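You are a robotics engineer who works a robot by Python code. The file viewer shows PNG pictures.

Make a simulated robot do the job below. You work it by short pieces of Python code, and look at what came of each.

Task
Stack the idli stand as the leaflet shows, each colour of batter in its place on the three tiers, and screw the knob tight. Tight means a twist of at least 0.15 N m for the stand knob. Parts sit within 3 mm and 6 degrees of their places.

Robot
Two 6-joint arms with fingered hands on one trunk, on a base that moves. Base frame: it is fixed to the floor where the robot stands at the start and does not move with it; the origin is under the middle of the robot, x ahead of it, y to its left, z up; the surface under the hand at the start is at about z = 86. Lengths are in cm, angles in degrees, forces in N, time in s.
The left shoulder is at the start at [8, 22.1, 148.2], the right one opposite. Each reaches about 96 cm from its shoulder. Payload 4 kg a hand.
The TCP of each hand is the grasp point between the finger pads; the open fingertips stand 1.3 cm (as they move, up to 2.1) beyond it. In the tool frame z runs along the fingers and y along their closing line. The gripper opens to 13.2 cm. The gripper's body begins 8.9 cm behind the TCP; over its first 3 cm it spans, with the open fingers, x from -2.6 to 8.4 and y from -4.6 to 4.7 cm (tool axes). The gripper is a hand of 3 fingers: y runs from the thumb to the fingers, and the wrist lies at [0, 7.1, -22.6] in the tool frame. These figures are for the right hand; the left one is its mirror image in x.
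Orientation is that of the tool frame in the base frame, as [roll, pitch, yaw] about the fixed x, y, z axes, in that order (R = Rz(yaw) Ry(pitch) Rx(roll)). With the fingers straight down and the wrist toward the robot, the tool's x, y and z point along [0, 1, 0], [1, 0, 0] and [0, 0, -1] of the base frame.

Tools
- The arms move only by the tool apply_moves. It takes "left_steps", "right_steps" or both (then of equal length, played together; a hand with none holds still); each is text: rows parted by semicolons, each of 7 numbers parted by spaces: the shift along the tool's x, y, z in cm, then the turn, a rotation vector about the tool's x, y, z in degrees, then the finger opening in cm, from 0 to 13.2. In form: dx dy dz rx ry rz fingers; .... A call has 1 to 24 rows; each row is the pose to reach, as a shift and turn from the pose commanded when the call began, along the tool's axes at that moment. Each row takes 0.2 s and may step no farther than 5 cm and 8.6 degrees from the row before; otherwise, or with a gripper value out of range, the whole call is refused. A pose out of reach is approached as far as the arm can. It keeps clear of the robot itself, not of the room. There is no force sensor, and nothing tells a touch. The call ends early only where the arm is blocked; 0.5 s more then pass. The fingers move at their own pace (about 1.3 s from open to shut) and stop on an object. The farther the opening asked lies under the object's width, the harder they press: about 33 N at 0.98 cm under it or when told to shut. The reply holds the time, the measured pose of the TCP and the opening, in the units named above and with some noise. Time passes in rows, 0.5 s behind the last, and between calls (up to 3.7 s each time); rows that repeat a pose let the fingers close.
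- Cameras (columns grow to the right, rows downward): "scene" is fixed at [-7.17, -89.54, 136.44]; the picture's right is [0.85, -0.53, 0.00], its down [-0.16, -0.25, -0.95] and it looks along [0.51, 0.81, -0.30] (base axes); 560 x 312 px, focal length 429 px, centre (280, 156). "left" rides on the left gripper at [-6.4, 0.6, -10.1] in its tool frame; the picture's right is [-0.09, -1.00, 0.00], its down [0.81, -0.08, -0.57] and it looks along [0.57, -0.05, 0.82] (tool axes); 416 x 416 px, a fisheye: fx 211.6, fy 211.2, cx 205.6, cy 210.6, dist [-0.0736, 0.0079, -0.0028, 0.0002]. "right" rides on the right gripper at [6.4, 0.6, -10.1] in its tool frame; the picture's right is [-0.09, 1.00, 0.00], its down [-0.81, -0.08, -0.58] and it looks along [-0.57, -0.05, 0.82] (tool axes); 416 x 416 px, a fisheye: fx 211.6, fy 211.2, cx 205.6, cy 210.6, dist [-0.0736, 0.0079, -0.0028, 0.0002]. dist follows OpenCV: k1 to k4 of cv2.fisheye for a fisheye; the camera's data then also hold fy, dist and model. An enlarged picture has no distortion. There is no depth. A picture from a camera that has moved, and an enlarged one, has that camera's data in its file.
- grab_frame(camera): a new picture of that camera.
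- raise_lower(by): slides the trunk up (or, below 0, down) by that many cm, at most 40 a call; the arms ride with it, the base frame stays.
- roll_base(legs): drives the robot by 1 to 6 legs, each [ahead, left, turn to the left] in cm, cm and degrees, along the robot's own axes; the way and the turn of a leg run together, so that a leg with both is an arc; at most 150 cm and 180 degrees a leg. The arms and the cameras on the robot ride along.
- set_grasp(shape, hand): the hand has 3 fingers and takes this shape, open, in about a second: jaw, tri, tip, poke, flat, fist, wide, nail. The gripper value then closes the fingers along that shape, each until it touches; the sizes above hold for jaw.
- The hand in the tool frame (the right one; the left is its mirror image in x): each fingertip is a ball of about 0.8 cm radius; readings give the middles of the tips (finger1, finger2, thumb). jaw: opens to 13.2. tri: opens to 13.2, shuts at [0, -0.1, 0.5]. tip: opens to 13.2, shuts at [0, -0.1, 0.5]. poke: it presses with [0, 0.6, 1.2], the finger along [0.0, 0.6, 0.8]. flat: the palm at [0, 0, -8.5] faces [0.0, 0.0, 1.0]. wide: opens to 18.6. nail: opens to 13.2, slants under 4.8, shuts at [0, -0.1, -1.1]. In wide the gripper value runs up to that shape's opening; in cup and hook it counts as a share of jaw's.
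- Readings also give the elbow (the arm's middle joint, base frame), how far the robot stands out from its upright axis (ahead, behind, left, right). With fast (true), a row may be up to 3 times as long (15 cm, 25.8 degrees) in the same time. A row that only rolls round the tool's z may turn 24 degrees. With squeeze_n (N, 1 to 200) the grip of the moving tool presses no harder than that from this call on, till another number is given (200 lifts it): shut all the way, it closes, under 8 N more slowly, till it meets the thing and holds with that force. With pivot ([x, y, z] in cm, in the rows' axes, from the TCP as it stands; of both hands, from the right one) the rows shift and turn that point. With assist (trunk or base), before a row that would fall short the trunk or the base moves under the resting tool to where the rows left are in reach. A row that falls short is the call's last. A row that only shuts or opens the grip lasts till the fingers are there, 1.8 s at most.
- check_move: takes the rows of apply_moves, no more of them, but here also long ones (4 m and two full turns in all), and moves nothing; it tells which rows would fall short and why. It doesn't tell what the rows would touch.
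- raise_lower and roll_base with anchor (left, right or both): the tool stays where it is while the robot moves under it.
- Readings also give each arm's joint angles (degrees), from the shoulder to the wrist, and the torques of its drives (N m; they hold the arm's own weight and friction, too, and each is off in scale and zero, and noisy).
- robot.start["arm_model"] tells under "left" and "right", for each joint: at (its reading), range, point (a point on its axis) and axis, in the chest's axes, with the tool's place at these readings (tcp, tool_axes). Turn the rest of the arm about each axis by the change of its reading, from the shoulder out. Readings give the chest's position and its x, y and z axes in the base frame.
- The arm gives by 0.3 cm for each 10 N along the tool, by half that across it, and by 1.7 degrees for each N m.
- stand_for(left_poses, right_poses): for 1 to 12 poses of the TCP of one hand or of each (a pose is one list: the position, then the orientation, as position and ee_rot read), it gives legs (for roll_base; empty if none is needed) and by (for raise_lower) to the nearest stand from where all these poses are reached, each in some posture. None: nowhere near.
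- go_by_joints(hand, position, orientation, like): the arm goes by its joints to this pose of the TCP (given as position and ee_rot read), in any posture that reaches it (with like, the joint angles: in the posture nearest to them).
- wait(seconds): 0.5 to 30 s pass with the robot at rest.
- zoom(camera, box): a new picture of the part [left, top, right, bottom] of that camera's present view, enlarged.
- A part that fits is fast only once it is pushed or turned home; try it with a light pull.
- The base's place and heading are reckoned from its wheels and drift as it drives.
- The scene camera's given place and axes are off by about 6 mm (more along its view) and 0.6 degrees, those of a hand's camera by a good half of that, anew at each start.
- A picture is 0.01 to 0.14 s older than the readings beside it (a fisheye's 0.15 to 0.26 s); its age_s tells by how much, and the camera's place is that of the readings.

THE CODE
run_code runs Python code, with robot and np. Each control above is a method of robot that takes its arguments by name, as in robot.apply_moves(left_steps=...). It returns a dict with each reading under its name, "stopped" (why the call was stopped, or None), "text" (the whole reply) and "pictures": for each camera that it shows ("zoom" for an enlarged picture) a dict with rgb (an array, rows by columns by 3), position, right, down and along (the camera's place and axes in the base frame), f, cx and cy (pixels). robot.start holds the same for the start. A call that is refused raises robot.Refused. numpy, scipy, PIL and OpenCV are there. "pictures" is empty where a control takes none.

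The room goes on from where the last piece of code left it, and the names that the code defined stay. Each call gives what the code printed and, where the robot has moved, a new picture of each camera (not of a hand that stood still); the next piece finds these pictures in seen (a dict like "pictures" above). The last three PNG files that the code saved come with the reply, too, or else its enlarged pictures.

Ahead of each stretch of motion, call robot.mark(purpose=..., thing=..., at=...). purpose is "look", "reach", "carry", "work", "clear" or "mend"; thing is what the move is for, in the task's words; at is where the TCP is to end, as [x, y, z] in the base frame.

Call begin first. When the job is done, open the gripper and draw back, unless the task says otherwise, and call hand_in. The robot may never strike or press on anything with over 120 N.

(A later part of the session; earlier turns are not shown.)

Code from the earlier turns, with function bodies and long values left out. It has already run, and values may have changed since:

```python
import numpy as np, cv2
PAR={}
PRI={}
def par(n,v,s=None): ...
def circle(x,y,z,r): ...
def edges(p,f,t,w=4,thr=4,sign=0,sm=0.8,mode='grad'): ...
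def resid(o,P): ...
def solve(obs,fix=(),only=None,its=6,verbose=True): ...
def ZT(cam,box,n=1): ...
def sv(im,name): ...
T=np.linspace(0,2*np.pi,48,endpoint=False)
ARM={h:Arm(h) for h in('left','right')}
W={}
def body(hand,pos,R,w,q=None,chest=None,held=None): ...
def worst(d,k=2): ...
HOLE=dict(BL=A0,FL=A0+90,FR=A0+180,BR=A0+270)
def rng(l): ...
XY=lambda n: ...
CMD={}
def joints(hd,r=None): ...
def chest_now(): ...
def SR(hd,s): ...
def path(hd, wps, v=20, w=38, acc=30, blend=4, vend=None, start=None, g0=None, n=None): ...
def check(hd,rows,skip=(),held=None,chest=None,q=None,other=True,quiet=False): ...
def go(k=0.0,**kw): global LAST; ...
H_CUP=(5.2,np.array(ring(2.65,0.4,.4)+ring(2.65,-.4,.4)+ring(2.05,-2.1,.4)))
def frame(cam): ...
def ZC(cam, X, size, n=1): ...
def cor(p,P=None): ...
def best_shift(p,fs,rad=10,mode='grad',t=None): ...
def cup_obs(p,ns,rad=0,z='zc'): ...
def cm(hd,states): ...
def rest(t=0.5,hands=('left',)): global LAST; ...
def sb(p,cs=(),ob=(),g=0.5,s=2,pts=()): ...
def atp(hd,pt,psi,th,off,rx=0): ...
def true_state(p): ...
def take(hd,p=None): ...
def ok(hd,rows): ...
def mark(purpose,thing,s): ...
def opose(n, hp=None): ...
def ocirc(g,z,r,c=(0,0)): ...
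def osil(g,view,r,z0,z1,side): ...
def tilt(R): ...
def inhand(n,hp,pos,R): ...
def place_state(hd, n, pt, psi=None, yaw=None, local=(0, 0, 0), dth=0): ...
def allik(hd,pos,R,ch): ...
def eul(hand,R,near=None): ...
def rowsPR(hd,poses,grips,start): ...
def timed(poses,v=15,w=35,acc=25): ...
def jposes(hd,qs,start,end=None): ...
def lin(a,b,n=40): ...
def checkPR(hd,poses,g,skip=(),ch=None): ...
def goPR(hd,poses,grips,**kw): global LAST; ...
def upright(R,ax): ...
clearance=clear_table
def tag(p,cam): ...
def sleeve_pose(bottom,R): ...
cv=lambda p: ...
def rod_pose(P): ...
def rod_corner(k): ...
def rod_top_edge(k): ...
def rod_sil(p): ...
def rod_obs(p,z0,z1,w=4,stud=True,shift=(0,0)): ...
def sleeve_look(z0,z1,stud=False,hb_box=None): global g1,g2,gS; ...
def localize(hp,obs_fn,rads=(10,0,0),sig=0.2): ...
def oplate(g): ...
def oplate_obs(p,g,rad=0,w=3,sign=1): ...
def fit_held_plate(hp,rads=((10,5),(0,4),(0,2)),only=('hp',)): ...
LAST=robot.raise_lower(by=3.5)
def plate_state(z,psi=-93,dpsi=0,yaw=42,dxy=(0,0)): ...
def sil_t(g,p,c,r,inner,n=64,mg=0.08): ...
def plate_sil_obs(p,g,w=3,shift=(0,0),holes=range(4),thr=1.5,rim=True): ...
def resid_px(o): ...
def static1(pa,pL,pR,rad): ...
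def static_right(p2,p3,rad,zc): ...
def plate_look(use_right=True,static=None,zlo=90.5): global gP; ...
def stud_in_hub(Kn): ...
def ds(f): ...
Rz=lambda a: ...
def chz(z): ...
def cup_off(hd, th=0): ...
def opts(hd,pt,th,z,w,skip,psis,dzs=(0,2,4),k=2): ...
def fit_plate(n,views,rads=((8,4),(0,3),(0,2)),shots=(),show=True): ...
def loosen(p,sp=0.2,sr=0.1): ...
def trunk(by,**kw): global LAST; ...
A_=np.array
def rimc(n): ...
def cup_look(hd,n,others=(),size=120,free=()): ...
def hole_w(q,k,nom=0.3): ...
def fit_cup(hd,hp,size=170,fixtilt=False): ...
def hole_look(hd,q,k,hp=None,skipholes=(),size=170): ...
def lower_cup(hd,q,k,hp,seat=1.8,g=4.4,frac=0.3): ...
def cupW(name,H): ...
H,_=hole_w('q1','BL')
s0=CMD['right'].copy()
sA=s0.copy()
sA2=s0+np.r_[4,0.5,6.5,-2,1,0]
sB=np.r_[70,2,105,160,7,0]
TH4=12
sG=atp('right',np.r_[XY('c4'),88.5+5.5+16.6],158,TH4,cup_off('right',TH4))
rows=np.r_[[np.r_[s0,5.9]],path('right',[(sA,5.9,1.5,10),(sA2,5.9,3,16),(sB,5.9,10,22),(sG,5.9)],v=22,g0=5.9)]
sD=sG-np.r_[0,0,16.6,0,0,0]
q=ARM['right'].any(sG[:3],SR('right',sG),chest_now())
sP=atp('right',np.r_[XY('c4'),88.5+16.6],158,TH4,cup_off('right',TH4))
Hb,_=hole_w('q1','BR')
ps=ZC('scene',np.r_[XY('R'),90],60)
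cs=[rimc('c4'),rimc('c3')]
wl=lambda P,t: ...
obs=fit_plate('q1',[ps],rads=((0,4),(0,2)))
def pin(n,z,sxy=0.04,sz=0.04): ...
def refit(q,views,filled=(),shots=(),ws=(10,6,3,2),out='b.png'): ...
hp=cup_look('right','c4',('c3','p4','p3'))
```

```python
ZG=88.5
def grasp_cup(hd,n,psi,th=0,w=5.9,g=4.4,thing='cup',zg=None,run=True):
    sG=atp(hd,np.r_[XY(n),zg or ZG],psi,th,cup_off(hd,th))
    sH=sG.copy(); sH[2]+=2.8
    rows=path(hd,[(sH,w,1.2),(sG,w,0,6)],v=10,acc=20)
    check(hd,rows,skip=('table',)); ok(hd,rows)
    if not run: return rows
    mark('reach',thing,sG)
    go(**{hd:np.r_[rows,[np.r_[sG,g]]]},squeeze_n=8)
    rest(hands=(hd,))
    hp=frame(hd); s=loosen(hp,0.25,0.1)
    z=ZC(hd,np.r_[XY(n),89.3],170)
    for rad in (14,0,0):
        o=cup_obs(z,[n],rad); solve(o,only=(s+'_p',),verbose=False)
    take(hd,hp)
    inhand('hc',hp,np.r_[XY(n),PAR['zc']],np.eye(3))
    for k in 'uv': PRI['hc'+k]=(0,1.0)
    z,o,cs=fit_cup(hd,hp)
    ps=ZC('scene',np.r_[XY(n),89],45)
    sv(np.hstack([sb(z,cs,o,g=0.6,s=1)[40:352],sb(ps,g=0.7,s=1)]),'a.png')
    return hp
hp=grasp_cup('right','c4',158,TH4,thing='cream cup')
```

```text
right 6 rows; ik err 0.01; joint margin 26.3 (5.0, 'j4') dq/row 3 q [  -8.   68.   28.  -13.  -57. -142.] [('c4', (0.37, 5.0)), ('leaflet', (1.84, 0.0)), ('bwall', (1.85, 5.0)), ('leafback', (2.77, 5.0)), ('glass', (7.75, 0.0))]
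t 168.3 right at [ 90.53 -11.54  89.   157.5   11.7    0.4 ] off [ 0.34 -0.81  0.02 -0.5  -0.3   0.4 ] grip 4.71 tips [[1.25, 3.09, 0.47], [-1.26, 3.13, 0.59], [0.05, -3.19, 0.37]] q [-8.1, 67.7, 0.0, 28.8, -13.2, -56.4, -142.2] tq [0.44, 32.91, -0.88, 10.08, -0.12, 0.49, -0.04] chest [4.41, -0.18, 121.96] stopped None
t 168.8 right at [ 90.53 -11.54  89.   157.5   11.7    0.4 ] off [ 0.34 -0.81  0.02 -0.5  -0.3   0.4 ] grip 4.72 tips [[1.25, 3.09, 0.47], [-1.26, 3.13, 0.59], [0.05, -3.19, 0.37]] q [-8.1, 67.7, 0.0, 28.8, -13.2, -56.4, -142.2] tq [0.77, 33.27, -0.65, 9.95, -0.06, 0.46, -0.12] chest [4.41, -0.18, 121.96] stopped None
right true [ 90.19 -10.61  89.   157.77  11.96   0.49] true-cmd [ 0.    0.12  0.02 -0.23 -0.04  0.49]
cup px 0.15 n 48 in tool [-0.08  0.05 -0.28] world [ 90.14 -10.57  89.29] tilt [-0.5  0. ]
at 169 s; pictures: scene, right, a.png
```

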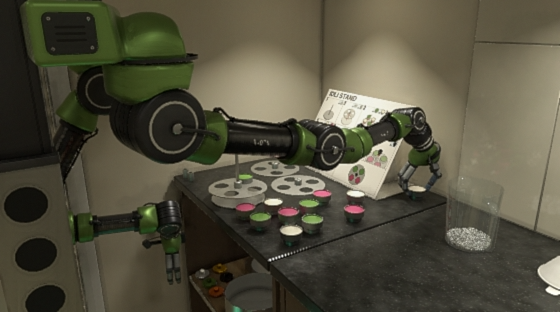

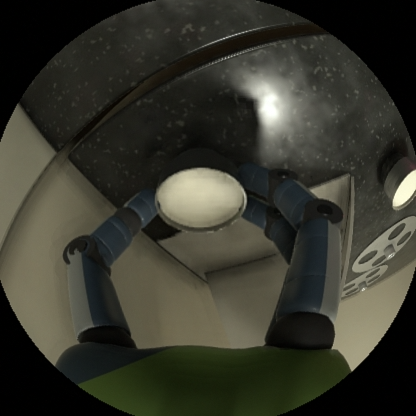

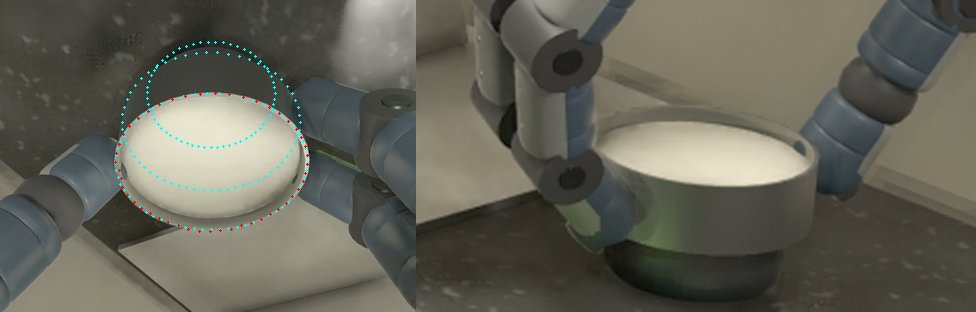

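```python
def hole_w(q,k):
    o,R=opose(q)(PAR); yaw=np.degrees(np.arctan2(R[1,0],R[0,0]))
    i=int(round((HOLE[k]-yaw)/90))%4
    p=o+R@A_([5.3*np.cos(i*np.pi/2),5.3*np.sin(i*np.pi/2),0])
    pn=A_(XY('R'))+5.3*A_([np.cos(np.radians(HOLE[k])),np.sin(np.radians(HOLE[k]))])
    return p,pn
H,Hn=hole_w('q1','BR'); print(H,Hn)
print('BR');opts('right',H+[0,0,1.0],12,122,5.9,('P1','table'),range(170,216,10),k=3)
s0=CMD['right'].copy()
sT=place_state('right','hc',H+[0,0,3.25+0.9],psi=190)
sA=s0.copy(); sA[2]+=6.0; sA[0]-=0.3; sA[1]-=0.2
sB=np.r_[72,-9,97,168,sT[4],sT[5]]
sC=sT+np.r_[4,-4,2.5,-3,0,0]
rows=path('right',[(sA,4.4,2.0,9),(sB,4.4,10,20),(sC,4.4,4,18),(sT,4.4,0,8)],v=20,acc=20)
print(rows.round(1)); check('right',rows,skip=('c4',),held=H_CUP); ok('right',rows)
```

```text
[49.48 14.72 89.58] [49.46 14.67]
BR
   170 (np.float64(5.0), [-48.0, 30.0, 115.0, -29.0, -110.0, -136.0], [('rod', 0.76), ('sl', 1.06), ('base', 3.04)])
   180 (np.float64(7.5), [-46.0, 30.0, 116.0, -22.0, -107.0, -143.0], [('rod', 1.38), ('sl', 1.47), ('base', 3.04)])
   190 (np.float64(9.5), [-44.0, 30.0, 116.0, -14.0, -106.0, -150.0], [('sl', 2.0), ('rod', 2.05), ('base', 3.04)])
   200 (np.float64(10.8), [-43.0, 30.0, 116.0, -6.0, -104.0, -157.0], [('sl', 2.59), ('rod', 2.72), ('base', 3.04)])
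   210 (np.float64(8.3), [-41.0, 30.0, 115.0, 2.0, -104.0, -163.0], [('1BL', 2.7), ('base', 3.04), ('sl', 3.19)])
[[ 90.2 -10.6  89.5 157.8  12.    0.5   4.4]
 [ 90.1 -10.7  90.7 157.8  12.    0.5   4.4]
 [ 90.  -10.7  92.5 157.8  12.    0.5   4.4]
 [ 89.6 -10.8  94.3 157.9  12.    0.5   4.4]
 [ 87.3 -10.5  95.3 159.3  11.9   0.4   4.4]
 [ 83.9 -10.2  95.7 161.2  11.9   0.3   4.4]
 [ 80.   -9.8  96.1 163.4  11.9   0.2   4.4]
 [ 76.3  -9.   96.4 165.8  11.9   0.2   4.4]
 [ 72.8  -7.6  96.6 168.2  11.8   0.1   4.4]
 [ 69.7  -5.7  96.7 170.8  11.8   0.1   4.4]
 [ 66.9  -3.4  96.7 173.3  11.8   0.    4.4]
 [ 64.4  -0.9  96.6 175.8  11.8   0.    4.4]
 [ 62.    1.6  96.4 178.3  11.8   0.    4.4]
 [ 59.6   4.2  96.3 180.7  11.8   0.    4.4]
 [ 57.2   6.8  96.2 183.2  11.8   0.    4.4]
 [ 54.9   9.2  95.9 185.5  11.8   0.    4.4]
 [ 53.1  11.1  95.4 187.2  11.8   0.    4.4]
 [ 51.7  12.5  94.8 188.3  11.8   0.    4.4]
 [ 50.6  13.6  94.1 189.2  11.8   0.    4.4]
 [ 49.8  14.4  93.6 189.8  11.8   0.    4.4]
 [ 49.5  14.7  93.4 190.   11.8   0.    4.4]]
right 21 rows; ik err 0.01; joint margin 9.1 (15.0, 'j6') dq/row 14 q [ -45.   28.  116.  -14. -104. -149.] [('table', (0.59, 13.5)), ('held-P1', (0.68, 20.0)), ('c2', (1.49, 9.0)), ('leaflet', (1.74, 3.5)), ('P1', (1.78, 20.0))]
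at 169 s; pictures: scene
```

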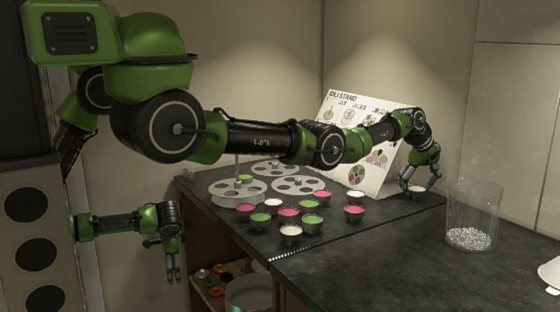

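```python
mark('carry','cream cup',sT)
s1=s0.copy(); s1[2]+=2.5; s1[0]-=0.2
r=go(right=path('right',[(s1,4.4)],v=7,acc=20))
assert r['right_grip_width']>4.6
r=trunk(12)
hp=frame('right'); z,o,cs=fit_cup('right',hp)
del W['c4']
s0=CMD['right'].copy()
sT=place_state('right','hc',H+[0,0,3.25+0.9],psi=195)
sB=np.r_[72,-7.5,100,170,sT[4],sT[5]]
sC=sT+np.r_[4,-4,2.5,-3,0,0]
rows=path('right',[(sB,4.4,10,20),(sC,4.4,4,18),(sT,4.4,0,8)],v=20,acc=20)
q,we,wm,wc=check('right',rows,held=H_CUP); ok('right',rows)
sv(sb(z,cs,o,g=0.6,s=1),'a.png')
```

```text
t 170.2 right at [ 90.38 -11.69  91.48 157.5   11.7    0.4 ] off [ 0.39 -1.08 -0.02 -0.27 -0.26 -0.09] grip 4.72 tips [[1.25, 3.09, 0.47], [-1.26, 3.13, 0.59], [0.05, -3.19, 0.37]] q [-8.1, 67.1, 0.0, 34.0, -12.5, -60.9, -143.5] tq [0.69, 33.64, -0.04, 10.53, -0.22, 0.56, 0.0] chest [4.42, -0.18, 121.96] stopped None
t 172.4 left at [  27.34   26.84   74.04 -110.      0.2     0.3 ] off [ 0.34 -0.16 -0.43  0.    0.2   0.3 ] grip 5.81 tips [[-1.22, 3.78, 0.51], [1.15, 3.53, 0.5], [0.1, -3.83, 0.37]] q [-7.5, -40.5, 0.0, 126.4, -40.1, -78.8, -96.4] tq [0.02, -3.92, 0.48, 8.16, -0.47, 0.06, -0.01] chest [4.42, -0.15, 133.83] stopped None
t 172.4 right at [ 90.34 -11.61 103.57 157.4   11.7    0.3 ] off [ 0.35 -1.    0.2  -0.37 -0.26 -0.19] grip 4.72 tips [[1.25, 3.09, 0.47], [-1.26, 3.13, 0.59], [0.05, -3.19, 0.37]] q [-8.0, 67.0, 0.0, 34.3, -12.5, -61.0, -143.5] tq [0.62, 32.88, 0.43, 11.05, -0.01, 0.42, -0.04] chest [4.42, -0.15, 133.83] stopped None
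cup px 0.24 n 48 in tool [-0.1   0.06 -0.21] world [ 90.18 -10.97 103.72] tilt [-0.2 -0.4]
right 19 rows; ik err 0.01; joint margin 16.7 (8.5, 'j7') dq/row 11 q [ -44.   16.  109.  -11.  -85. -150.] [('held-P1', (0.74, 18.0)), ('held-leaflet', (1.95, 2.0)), ('P1', (2.08, 18.0)), ('held-rod', (2.12, 18.0)), ('leaflet', (2.18, 0.0))]
at 172 s; pictures: scene, right, left, a.png
```

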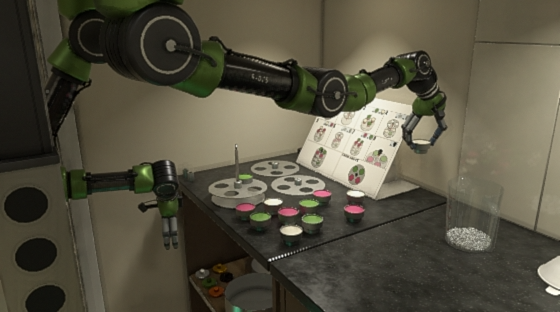

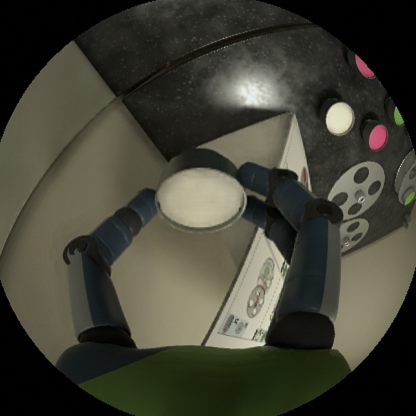

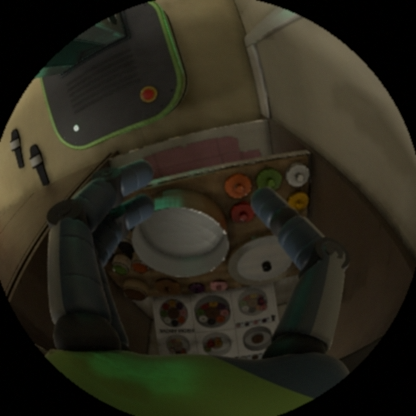

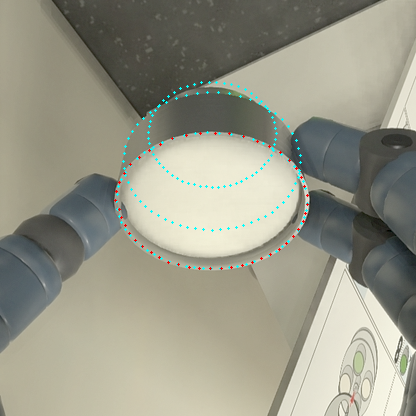

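```python
r=go(right=rows); rest(hands=('right',))
hp=hole_look('right','q1','BR',skipholes=('BL',))
```

```text
t 176.6 right at [ 49.79  13.84  93.78 194.9   11.5    0.3 ] off [ 0.23 -0.84  0.28 -0.1   0.04 -0.2 ] grip 4.69 tips [[1.25, 3.09, 0.47], [-1.26, 3.13, 0.59], [0.04, -3.2, 0.32]] q [-43.6, 15.8, 0.0, 110.1, -10.0, -85.3, -150.4] tq [0.15, 16.61, -0.58, 10.23, -0.16, 0.63, 0.1] chest [4.17, -0.05, 133.84] stopped None
t 177.1 right at [ 49.79  13.84  93.79 194.9   11.6    0.3 ] off [ 0.23 -0.84  0.29 -0.1   0.14 -0.2 ] grip 4.69 tips [[1.25, 3.09, 0.47], [-1.26, 3.13, 0.59], [0.04, -3.2, 0.32]] q [-43.6, 15.8, 0.0, 110.1, -10.0, -85.2, -150.4] tq [1.23, 16.5, -1.49, 9.46, -0.12, 0.48, 0.14] chest [4.18, -0.05, 133.84] stopped None
cup px 0.20 n 48 in tool [-0.19  0.04 -0.04] world [49.51 14.48 93.8 ] tilt [-0.4 -0.5]
plate px [(0.23, 40), (0.38, 13), (0.19, 13)] shot [ 0.28  0.02  0.01 -0.09  0.08 -0.08]
right true [ 49.3   14.31  93.74 195.24  11.57   0.42] true-cmd [-0.25 -0.37  0.24  0.24  0.11 -0.08]
foot - hole [-0.24 -0.22  0.99] rim - hole [-0.26 -0.25  4.24] tilt [-0.4 -0.6] nominal - hole [-0.03 -0.05]
at 177 s; pictures: scene, right, a.png, b.png
```

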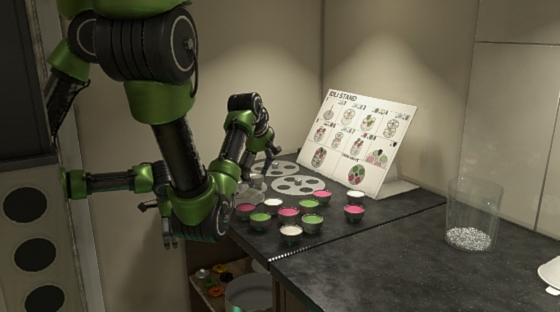

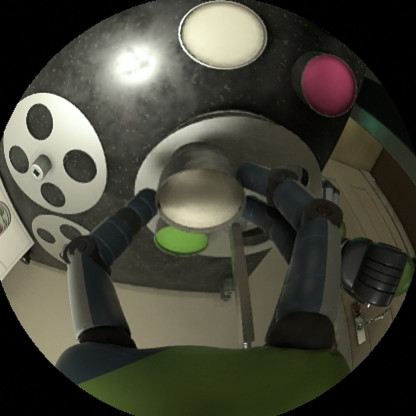

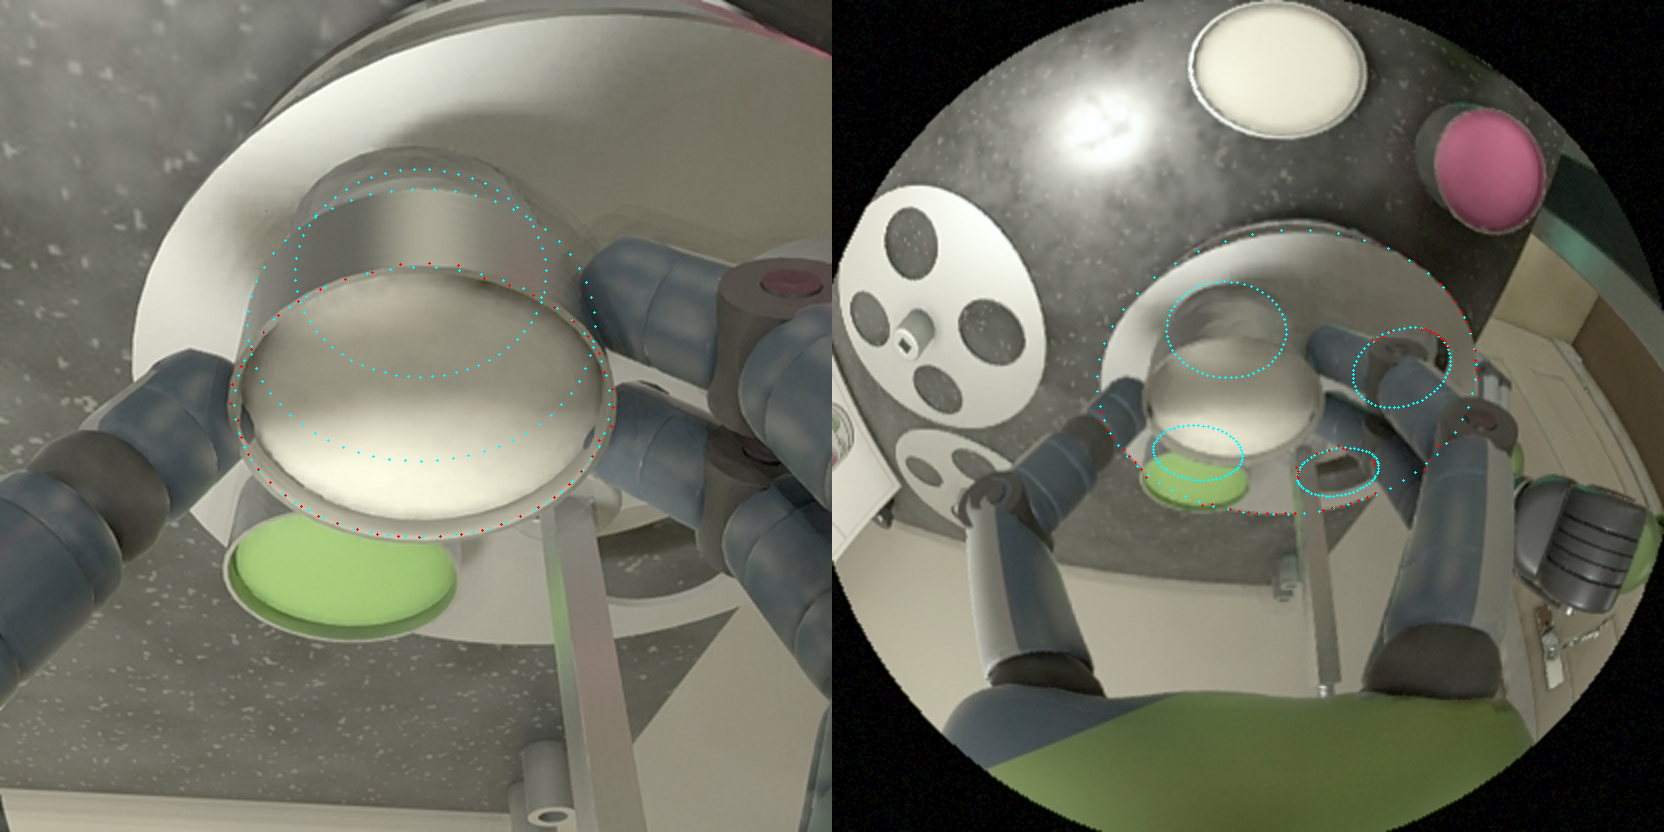

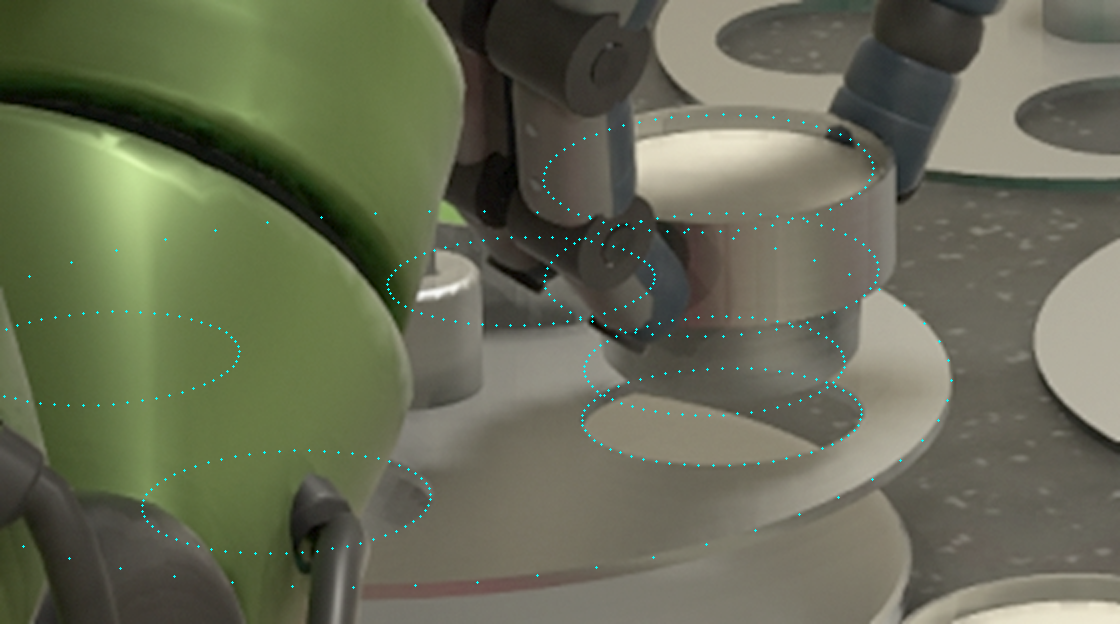

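```python
print([PAR['hc'+k] for k in 'xyzuvw'])
for k,v in zip('xyzuv',(-0.08,0.05,-0.28,0,0)): PAR['hc'+k]=v
g=opose('hc',hp)
z=ZC('right',g(PAR)[0],130)
cs=[ocirc(g,0,2.62),ocirc(g,0,2.53),ocirc(g,-1.75,2.62),ocirc(g,-3.1,2.05)]
z0=dict(z)
sv(np.hstack([sb(z,[],g=0.8,s=2),sb(z,cs,g=0.8,s=2)]),'a.png')
ps=ZC('scene',H+[0,0,2.5],36)
sv(sb(ps,[],g=0.7,s=2),'b.png')
print(ds(osil)); print(ds(ocirc)); print(ds(best_shift)); print(ds(sil_t)); print(ds(ZC)); print(ds(ZT))
```

```text
[np.float64(-0.18879449840165155), np.float64(0.03575036146514999), np.float64(-0.03977134191447846), np.float64(0.5672277809238654), np.float64(-0.9086124986134995), 0.0]
g r side view z0 z1 <code object f at 0x5585e4b14c10, file "<string>", line 19> =f False f =closed f
c g r z <code object f at 0x7fcd78d27670, file "<string>", line 15> =f f
0 ('gaussian_filter',) =gaussian_filter cor + NULL p () =q, p 'rgb' astype + NULL|self float () =g, g shape None 2 =H, Wd mode 'ridge' bool(==) g min + NULL|self -1 () =g, gaussian_filter g 1.1 (0, 2) ('order',) () =a, gaussian_filter g 1.1 (1, 1) ('order',) () =b, gaussian_filter g 1.1 (2, 0) ('order',) () =c gaussian_filter g (1.2, 1.2, 0) (0, 1, 0) ('order',) () =gx, gaussian_filter g (1.2, 1.2, 0) (1, 0, 0) ('order',) () =gy =U =N fs =f t f __dict__ get + NULL|self 'closed' True () np linspace + NULL|self 0 2 np pi * 60 False ('endpoint',) () np linspace + NULL|self 0 1 20 () t =tt f PAR tt () =X proj + NULL q X () =uv proj + NULL q f PAR tt 0.001 + () () uv - =d d np linalg norm + NULL|self d 1 True ('axis', 'keepdims') () /= =d uv None None 0 rad 1 + > uv None None 0 Wd, rad - 2 - < & uv None None 1 rad 1 + > & uv None None 1 H, rad - 2 - < & X q 'position' - q 'along' @ 0.5 > & =ok U append + NULL|self uv ok () N append + NULL|self np c_ d None None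 1 d None None 0 ok () np concatenate + NULL|self U () =U np concatenate + NULL|self N () =N len + NULL U () 5 bool(<) np zeros + NULL|self 2 () (-1000000000.0, None) =best range + NULL rad rad 1 + () =du range + NULL rad rad 1 + () =dv np round + NULL|self U None None 1 dv + () astype + NULL|self int () =i np round + NULL|self U None None 0 du + () astype + NULL|self int () =j mode 'ridge' bool(==) np maximum + NULL|self a i j N None None 0 2 ** * 2 b i j * N None None 0 * N None None 1 * + c i j N None None 1 2 ** * + 0 () =m np linalg norm + NULL|self gx i j N None None None 1 * gy i j N None None 1 None * + 1 ('axis',) () =m np sqrt + NULL|self m () mean + NULL|self () =s s best 0 bool(>) s du dv =best np array + NULL|self best 1 float ()
g PAR () =o, R R T cor + NULL p () 'position' o - @ =cam np linspace + NULL|self 0 2 np pi * n False ('endpoint',) () =t np c_ np cos + NULL|self t () np sin + NULL|self t () =u cam None 2 np array + NULL|self c () r, u * + - =d, u d * sum + NULL|self 1 () np linalg norm + NULL|self np c_ d np full + NULL|self n, cam 2 () 1 ('axis',) () / inner -1 1 * =s t, s mg <
frame + NULL cam () =p proj + NULL cor + NULL p () np array + NULL|self X float () () =u, p 'rgb' shape None 2 =H, Wd size 2 / =a, a H * Wd / =b np clip + NULL|self u, a b Wd, a - H, b - () =u ZT + NULL cam, u 0 a - u 1 b - u 0 a + u 1 b + n ()
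range + NULL n () i b =i robot zoom + NULL|self cam, box b =b float + NULL b () =b ('camera', 'box') () 'pictures' 'zoom' =ps =i =b dict + NULL ps 0 () =p np mean + NULL|self ps q =q, q 'rgb' =q 0 () round + NULL|self () astype + NULL|self np uint8 () p 'rgb' tag + NULL p, cam () =b =b =i =q
at 177 s; pictures: a.png, b.png
```

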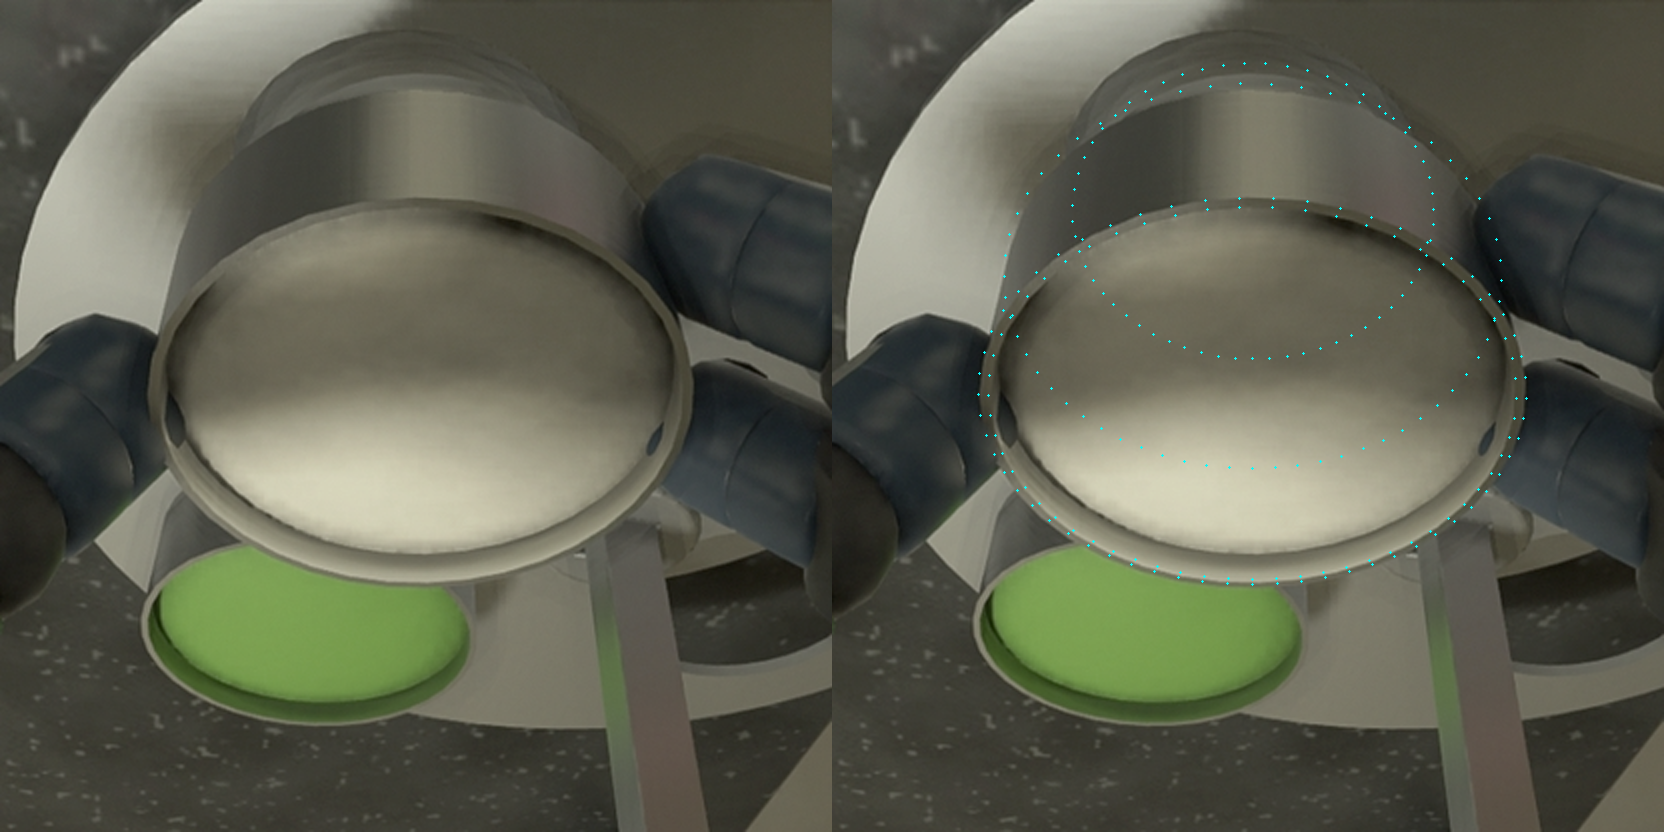

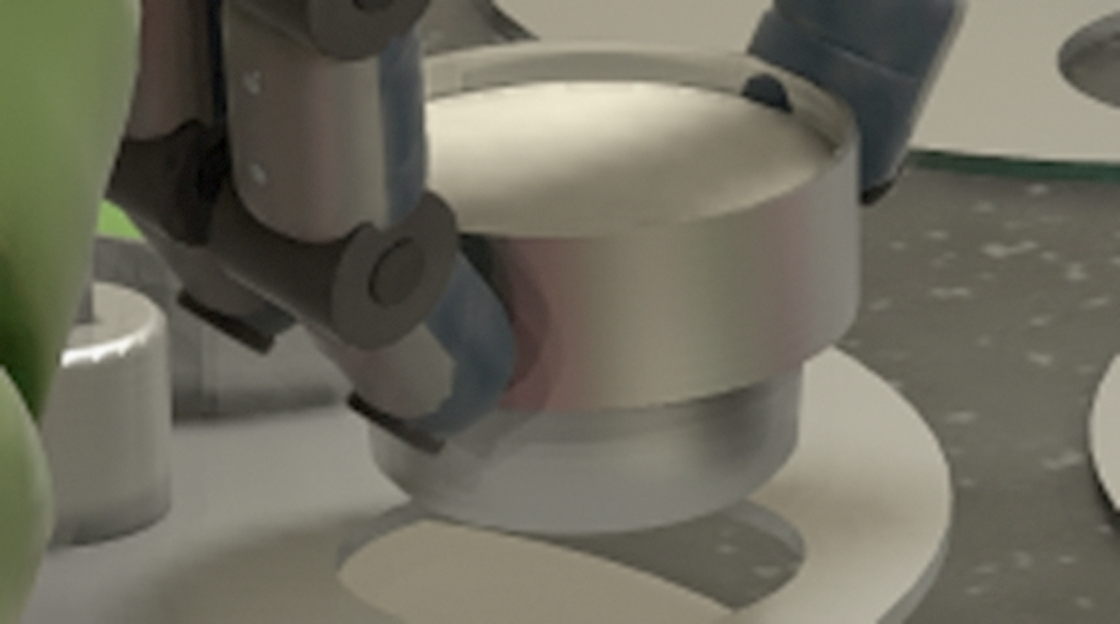

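```python
par('hstep',-1.75,0.1); par('hfoot',-3.25,0.1); par('rfoot',2.05,0.05); par('rout',2.62,0.03)
def tface(g,p,n=48,lo=0.25,front=True):
    o,R=g(PAR); c=R.T@(cor(p)['position']-o); t=np.linspace(0,2*np.pi,n,endpoint=False)
    d=(np.cos(t)*c[0]+np.sin(t)*c[1])/np.hypot(*c[:2])
    return t[d>lo] if front else t[d<-lo]
def occluded(p,X,S):
    # is X hidden behind one of the spheres S as seen from p?
    c=cor(p)['position']; d=X-c; L=np.linalg.norm(d,axis=1); u=d/L[:,None]
    v=S[:,:3]-c; a=u@v.T; dist=np.sqrt(np.maximum((v**2).sum(1)[None]-a**2,0))
    return ((dist<S[:,3][None]+0.12)&(a<L[:,None]+0.3)&(a>1.5)).any(1)
def vis_edges(p,f,t,S,**kw):
    t=np.asarray(t,float)
    if len(t)==0: return None
    t=t[~occluded(p,f(PAR,t),S)]
    return edges(p,f,t,**kw) if len(t)>=4 else None
def robot_spheres(cams=False):
    out=[]
    for hd in ('left','right'):
        s=CMD[hd]; w=LAST[hd+'_grip_width']
        S=body(hd,s[:3],SR(hd,s),w,joints(hd),chest_now())
        S=S.copy(); S[:27,3]+=0.1
        out.append(S)
    return out
def dense(S):
    # fill in the finger chains
    ex=[(S[i]+S[i+1])/2 for i in range(26) if (i+1)%9]
    return np.r_[S,ex]
def cupcyl(o,R=np.eye(3),foot=True):
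    t=np.linspace(0,2*np.pi,16,endpoint=False); out=[]
    for z_,r_,b in ((-0.45,2.1,0.5),(-1.25,2.1,0.5),(-0.6,1.0,0.9))+(((-2.5,1.4,0.65),) if foot else ()):
        out+=[np.r_[o+R@A_([r_*np.cos(a),r_*np.sin(a),z_]),b] for a in t]
    return A_(out)
PLACED={}   # name -> rim centre
def cup_edges(g,p,S,w,hand=True):
    ob=[vis_edges(p,ocirc(g,0,'rout'),tface(g,p,lo=-0.2,front=False),S,w=w,thr=2.0),
        vis_edges(p,ocirc(g,0,'rout'),tface(g,p,lo=0.3),S,w=w,thr=2.0),
        vis_edges(p,ocirc(g,'hstep','rout'),tface(g,p,lo=0.5),S,w=w,thr=1.5)]
    if not hand:
        ob.append(vis_edges(p,ocirc(g,'hfoot','rfoot'),tface(g,p,lo=0.3),S,w=w,thr=1.5))
        for sd in (1,-1):
            ob.append(vis_edges(p,osil(g,p,'rout',-0.15,-1.6,sd),np.linspace(0,1,10),S,w=w,thr=1.5))
            ob.append(vis_edges(p,osil(g,p,'rfoot',-2.5,-3.1,sd),np.linspace(0,1,6),S,w=w,thr=1.5))
    return [o for o in ob if o is not None]
def static_edges(hp,q,S,w,filled,cups_):
    g=opose(q); o,R=g(PAR); yaw=np.degrees(np.arctan2(R[1,0],R[0,0])); cs=oplate(g)
    ob=[vis_edges(hp,cs[0],np.linspace(0,2*np.pi,120,endpoint=False),S,w=w,thr=3)]
    for i in range(4):
        if i in [int(round((HOLE[kk]-yaw)/90))%4 for kk in filled]: continue
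        ob.append(vis_edges(hp,cs[1+i],T,S,w=w,thr=2))
    for n in cups_:
        ob.append(vis_edges(hp,circle(n+'x',n+'y','zc','rout'),T,S,w=w,thr=3))
    return [x for x in ob if x is not None]
def rs(ob): return [(round(float(np.median(abs(resid(x,PAR)*x['sig']))),2),len(x['t'])) for x in ob]
PLACED['1BL']=hole_w('q1','BL')[0]+[0.05,-0.05,1.76]
s=loosen(hp,0.15,0.12)
for k in 'pr':
    for i in range(3): PAR[s+'_'+k+str(i)]=0.
take('right',hp)
for k,v in zip('xyz',(-0.08,0.05,-0.28)): PRI['hc'+k]=(v,0.1)
for k in 'uv': PRI['hc'+k]=(0,2.0)
g=opose('hc',hp)
SL,SRr=robot_spheres(); Sh=dense(SRr)
Sfing=np.r_[Sh[:27],Sh[len(SRr):]]
for w in (8,5,3):
    oc=cup_edges(g,z,Sfing,min(w,4))
    os_=cup_edges(g,ps,np.r_[Sh,SL],w+2,hand=False)
    S2=np.r_[Sfing,cupcyl(*g(PAR))]
    for v in PLACED.values(): S2=np.r_[S2,cupcyl(v,foot=False)]
    ost=static_edges(hp,'q1',S2,2 if w<8 else 3,('BL',),('c1','p1'))
    oz=static_edges(z,'q1',S2,w,('BL',),())
    solve(oc+os_+ost+oz,only=('hc',s+'_','hstep','hfoot','rfoot','rout'),verbose=False)
print(rs(oc),rs(os_),rs(ost),rs(oz))
print([round(PAR[k],2) for k in ('hcx','hcy','hcz','hcu','hcv','hstep','hfoot','rfoot','rout')],np.round([PAR[s+'_'+a+str(i)] for a in 'pr' for i in range(3)],2))
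oc_,Rc=g(PAR); print('foot-hole',(oc_-3.25*Rc[:,2]-H).round(2),'tilt',tilt(Rc))
cs=[ocirc(g,0,'rout'),ocirc(g,'hstep','rout'),ocirc(g,'hfoot','rfoot')]
sv(np.hstack([sb(z,cs+oplate(opose('q1')),oc+oz,g=0.8,s=2),sb(hp,oplate(opose('q1')),ost,g=0.7,s=2)]),'a.png'); sv(sb(ps,cs+oplate(opose('q1')),os_,g=0.7,s=2),'b.png')
```

```text
right true [ 49.6   14.32  93.72 195.13  11.47   0.41] true-cmd [ 0.29  0.01 -0.02 -0.11 -0.09 -0.01]
[(0.5, 21), (0.52, 17), (0.9, 15)] [(2.29, 16), (1.01, 11), (0.48, 8), (1.07, 16), (0.28, 10), (0.8, 6)] [(0.62, 66), (0.88, 16), (0.25, 11), (0.74, 21), (0.56, 37), (0.56, 48)] [(0.71, 24), (0.91, 14), (0.4, 16)]
[np.float64(-0.26), np.float64(0.03), np.float64(0.01), np.float64(-0.59), np.float64(-0.24), np.float64(-1.7), np.float64(-3.17), np.float64(2.09), np.float64(2.69)] [-0.06 -0.05 -0.23 -0.31  0.69  0.55]
foot-hole [-0.06 -0.37  1.1 ] tilt [0.32 0.66]
at 177 s; pictures: a.png, b.png
```

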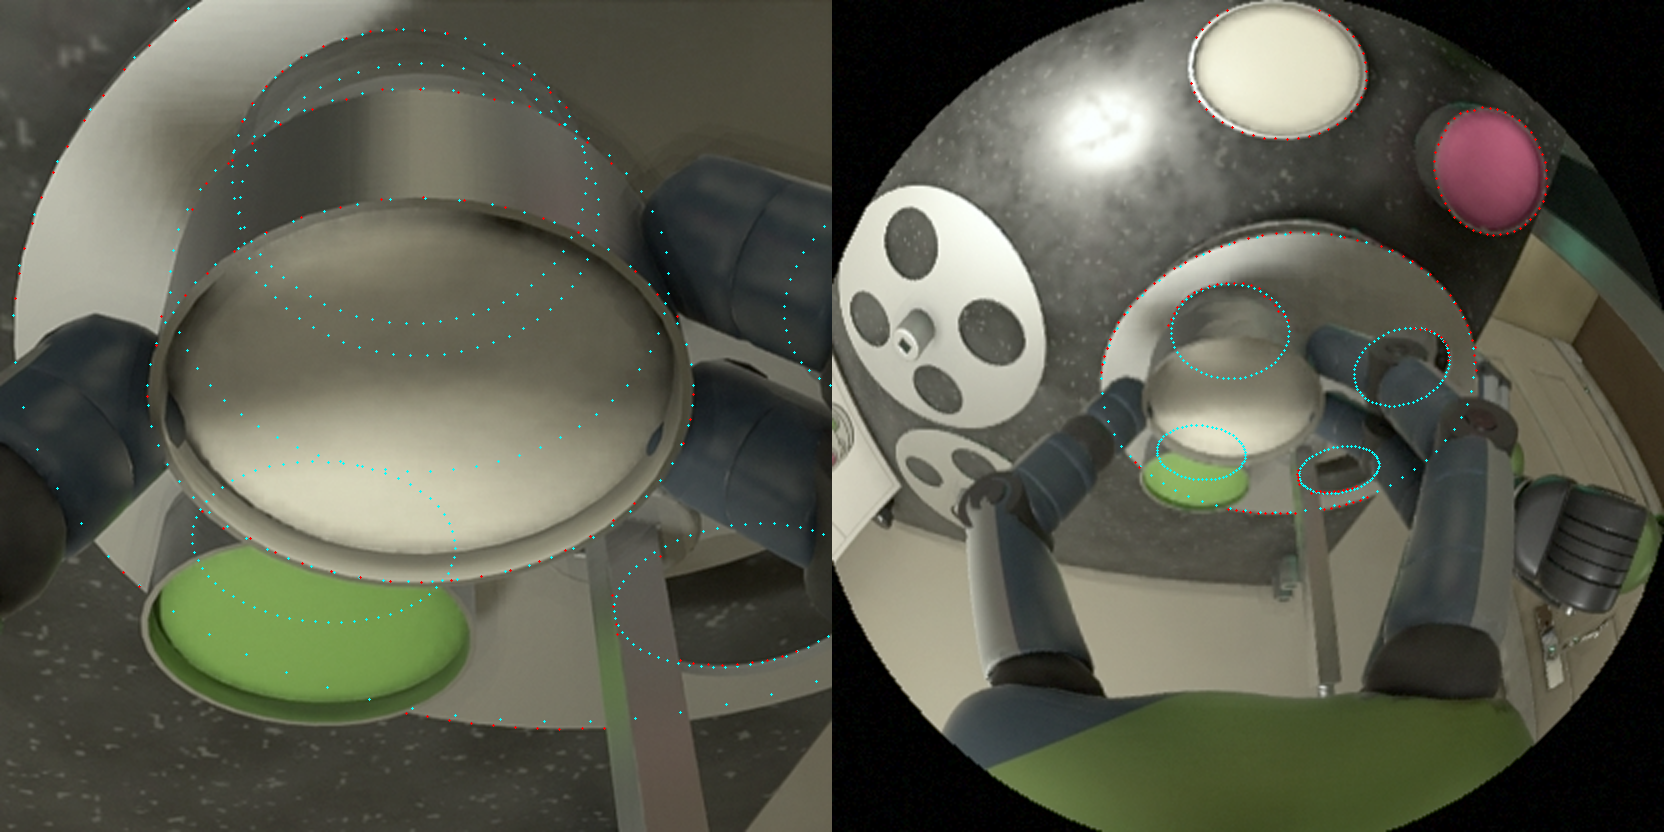

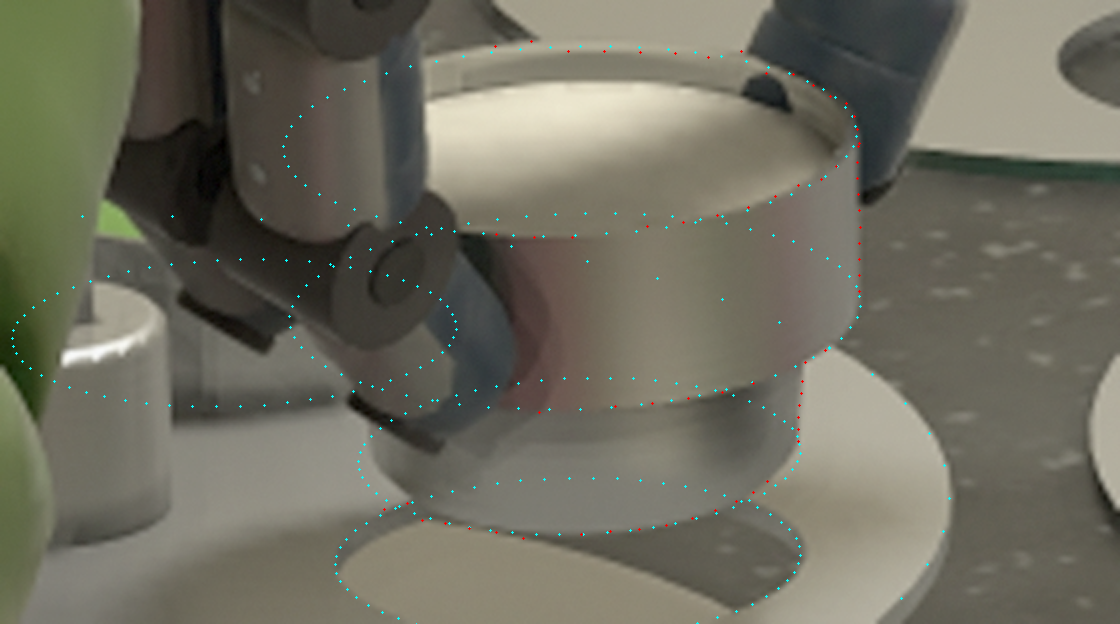

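```python
PAR.update(rout=2.62,rfoot=2.03,hstep=-1.72,hfoot=-3.25)
HC0={}
def hole_look(hd,q,k,filled=(),cups_=(),hp=None,other=None,inh=0.05):
    hp=hp or frame(hd); s=loosen(hp,0.15,0.1)
    for a in 'pr':
        for i in range(3): PAR[s+'_'+a+str(i)]=0.
    for a,v in zip('xyzuv',HC0['v']): PAR['hc'+a]=v; PRI['hc'+a]=(v,inh if a in 'xyz' else 1.5)
    keep=CMD[hd].copy(); CMD[hd]=true_state(hp)
    g=opose('hc',hp); gq=opose(q); H,Hn=hole_w(q,k)
    z=ZC(hd,g(PAR)[0],150); ps=ZC('scene',H+[0,0,2.2],40)
    SS=dict(zip(('left','right'),robot_spheres())); Sa=SS[hd]; Sh=dense(Sa); So=dense(SS['left' if hd=='right' else 'right'])
    Sfing=np.r_[Sh[:27],Sh[len(Sa):]]
    Spl=np.concatenate([cupcyl(v,foot=False) for v in PLACED.values()]+[A_([[PAR['Rx'],PAR['Ry'],zz,0.5 if zz>H[2]+2 else 1.2] for zz in np.arange(H[2]+0.8,103,0.4)])])
    for w in (8,5,3):
        oc=cup_edges(g,z,np.r_[Sfing,Spl],min(w,4))
        os_=cup_edges(g,ps,np.r_[Sh,So,Spl],w+2,hand=False)
        S2=np.r_[Sfing,cupcyl(*g(PAR)),Spl]
        ost=static_edges(hp,q,S2,2 if w<8 else 3,filled,())+[x for x in cup_obs(hp,list(cups_),0) if x is not None]
        oz=static_edges(z,q,S2,w,filled,())
        solve(oc+os_+ost+oz,only=('hc',s+'_'),verbose=False)
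    print('cup',rs(oc),'scene',rs(os_),'static',rs(ost),rs(oz))
    print('in hand',np.round([PAR['hc'+a] for a in 'xyzuv'],2),'was',np.round(HC0['v'],2),'shot',np.round([PAR[s+'_'+a+str(i)] for a in 'pr' for i in range(3)],2))
    CMD[hd]=keep; take(hd,hp)
    oc_,Rc=g(PAR); print('foot - hole',(oc_-3.25*Rc[:,2]-H).round(2),'rim above plate %.2f'%(oc_[2]-H[2]),'tilt',tilt(Rc).round(1),'nominal - hole',(Hn-H[:2]).round(2))
    cs=[ocirc(g,0,'rout'),ocirc(g,'hstep','rout'),ocirc(g,'hfoot','rfoot')]
    sv(np.hstack([sb(z,cs+oplate(gq),oc+oz,g=0.8,s=2),sb(hp,oplate(gq),ost,g=0.7,s=2)]),'a.png'); sv(sb(ps,cs+oplate(gq),os_,g=0.7,s=2),'b.png')
    return hp
HC0['v']=(-0.08,0.05,-0.28,0,0)
hp=hole_look('right','q1','BR',('BL',),('c1','p1'))
```

```text
cup [(0.68, 26), (0.62, 18), (0.6, 14)] scene [(1.48, 15), (1.33, 10), (0.95, 9), (1.86, 13), (0.35, 10), (0.99, 6)] static [(0.5, 62), (1.0, 8), (0.18, 13), (0.65, 21), (0.05, 41), (0.2, 48)] [(0.92, 27), (1.13, 8), (0.2, 16)]
in hand [-0.15  0.05 -0.13 -0.   -1.  ] was [-0.08  0.05 -0.28  0.    0.  ] shot [ 0.02 -0.1  -0.2  -0.44  0.41  0.5 ]
right true [ 49.51  14.16  93.85 194.95  11.97  -0.2 ] true-cmd [-0.08 -0.16  0.13 -0.18  0.49 -0.61]
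foot - hole [-0.04 -0.44  1.18] rim above plate 4.43 tilt [-0.1 -0.4] nominal - hole [-0.03 -0.05]
at 177 s; pictures: a.png, b.png
```

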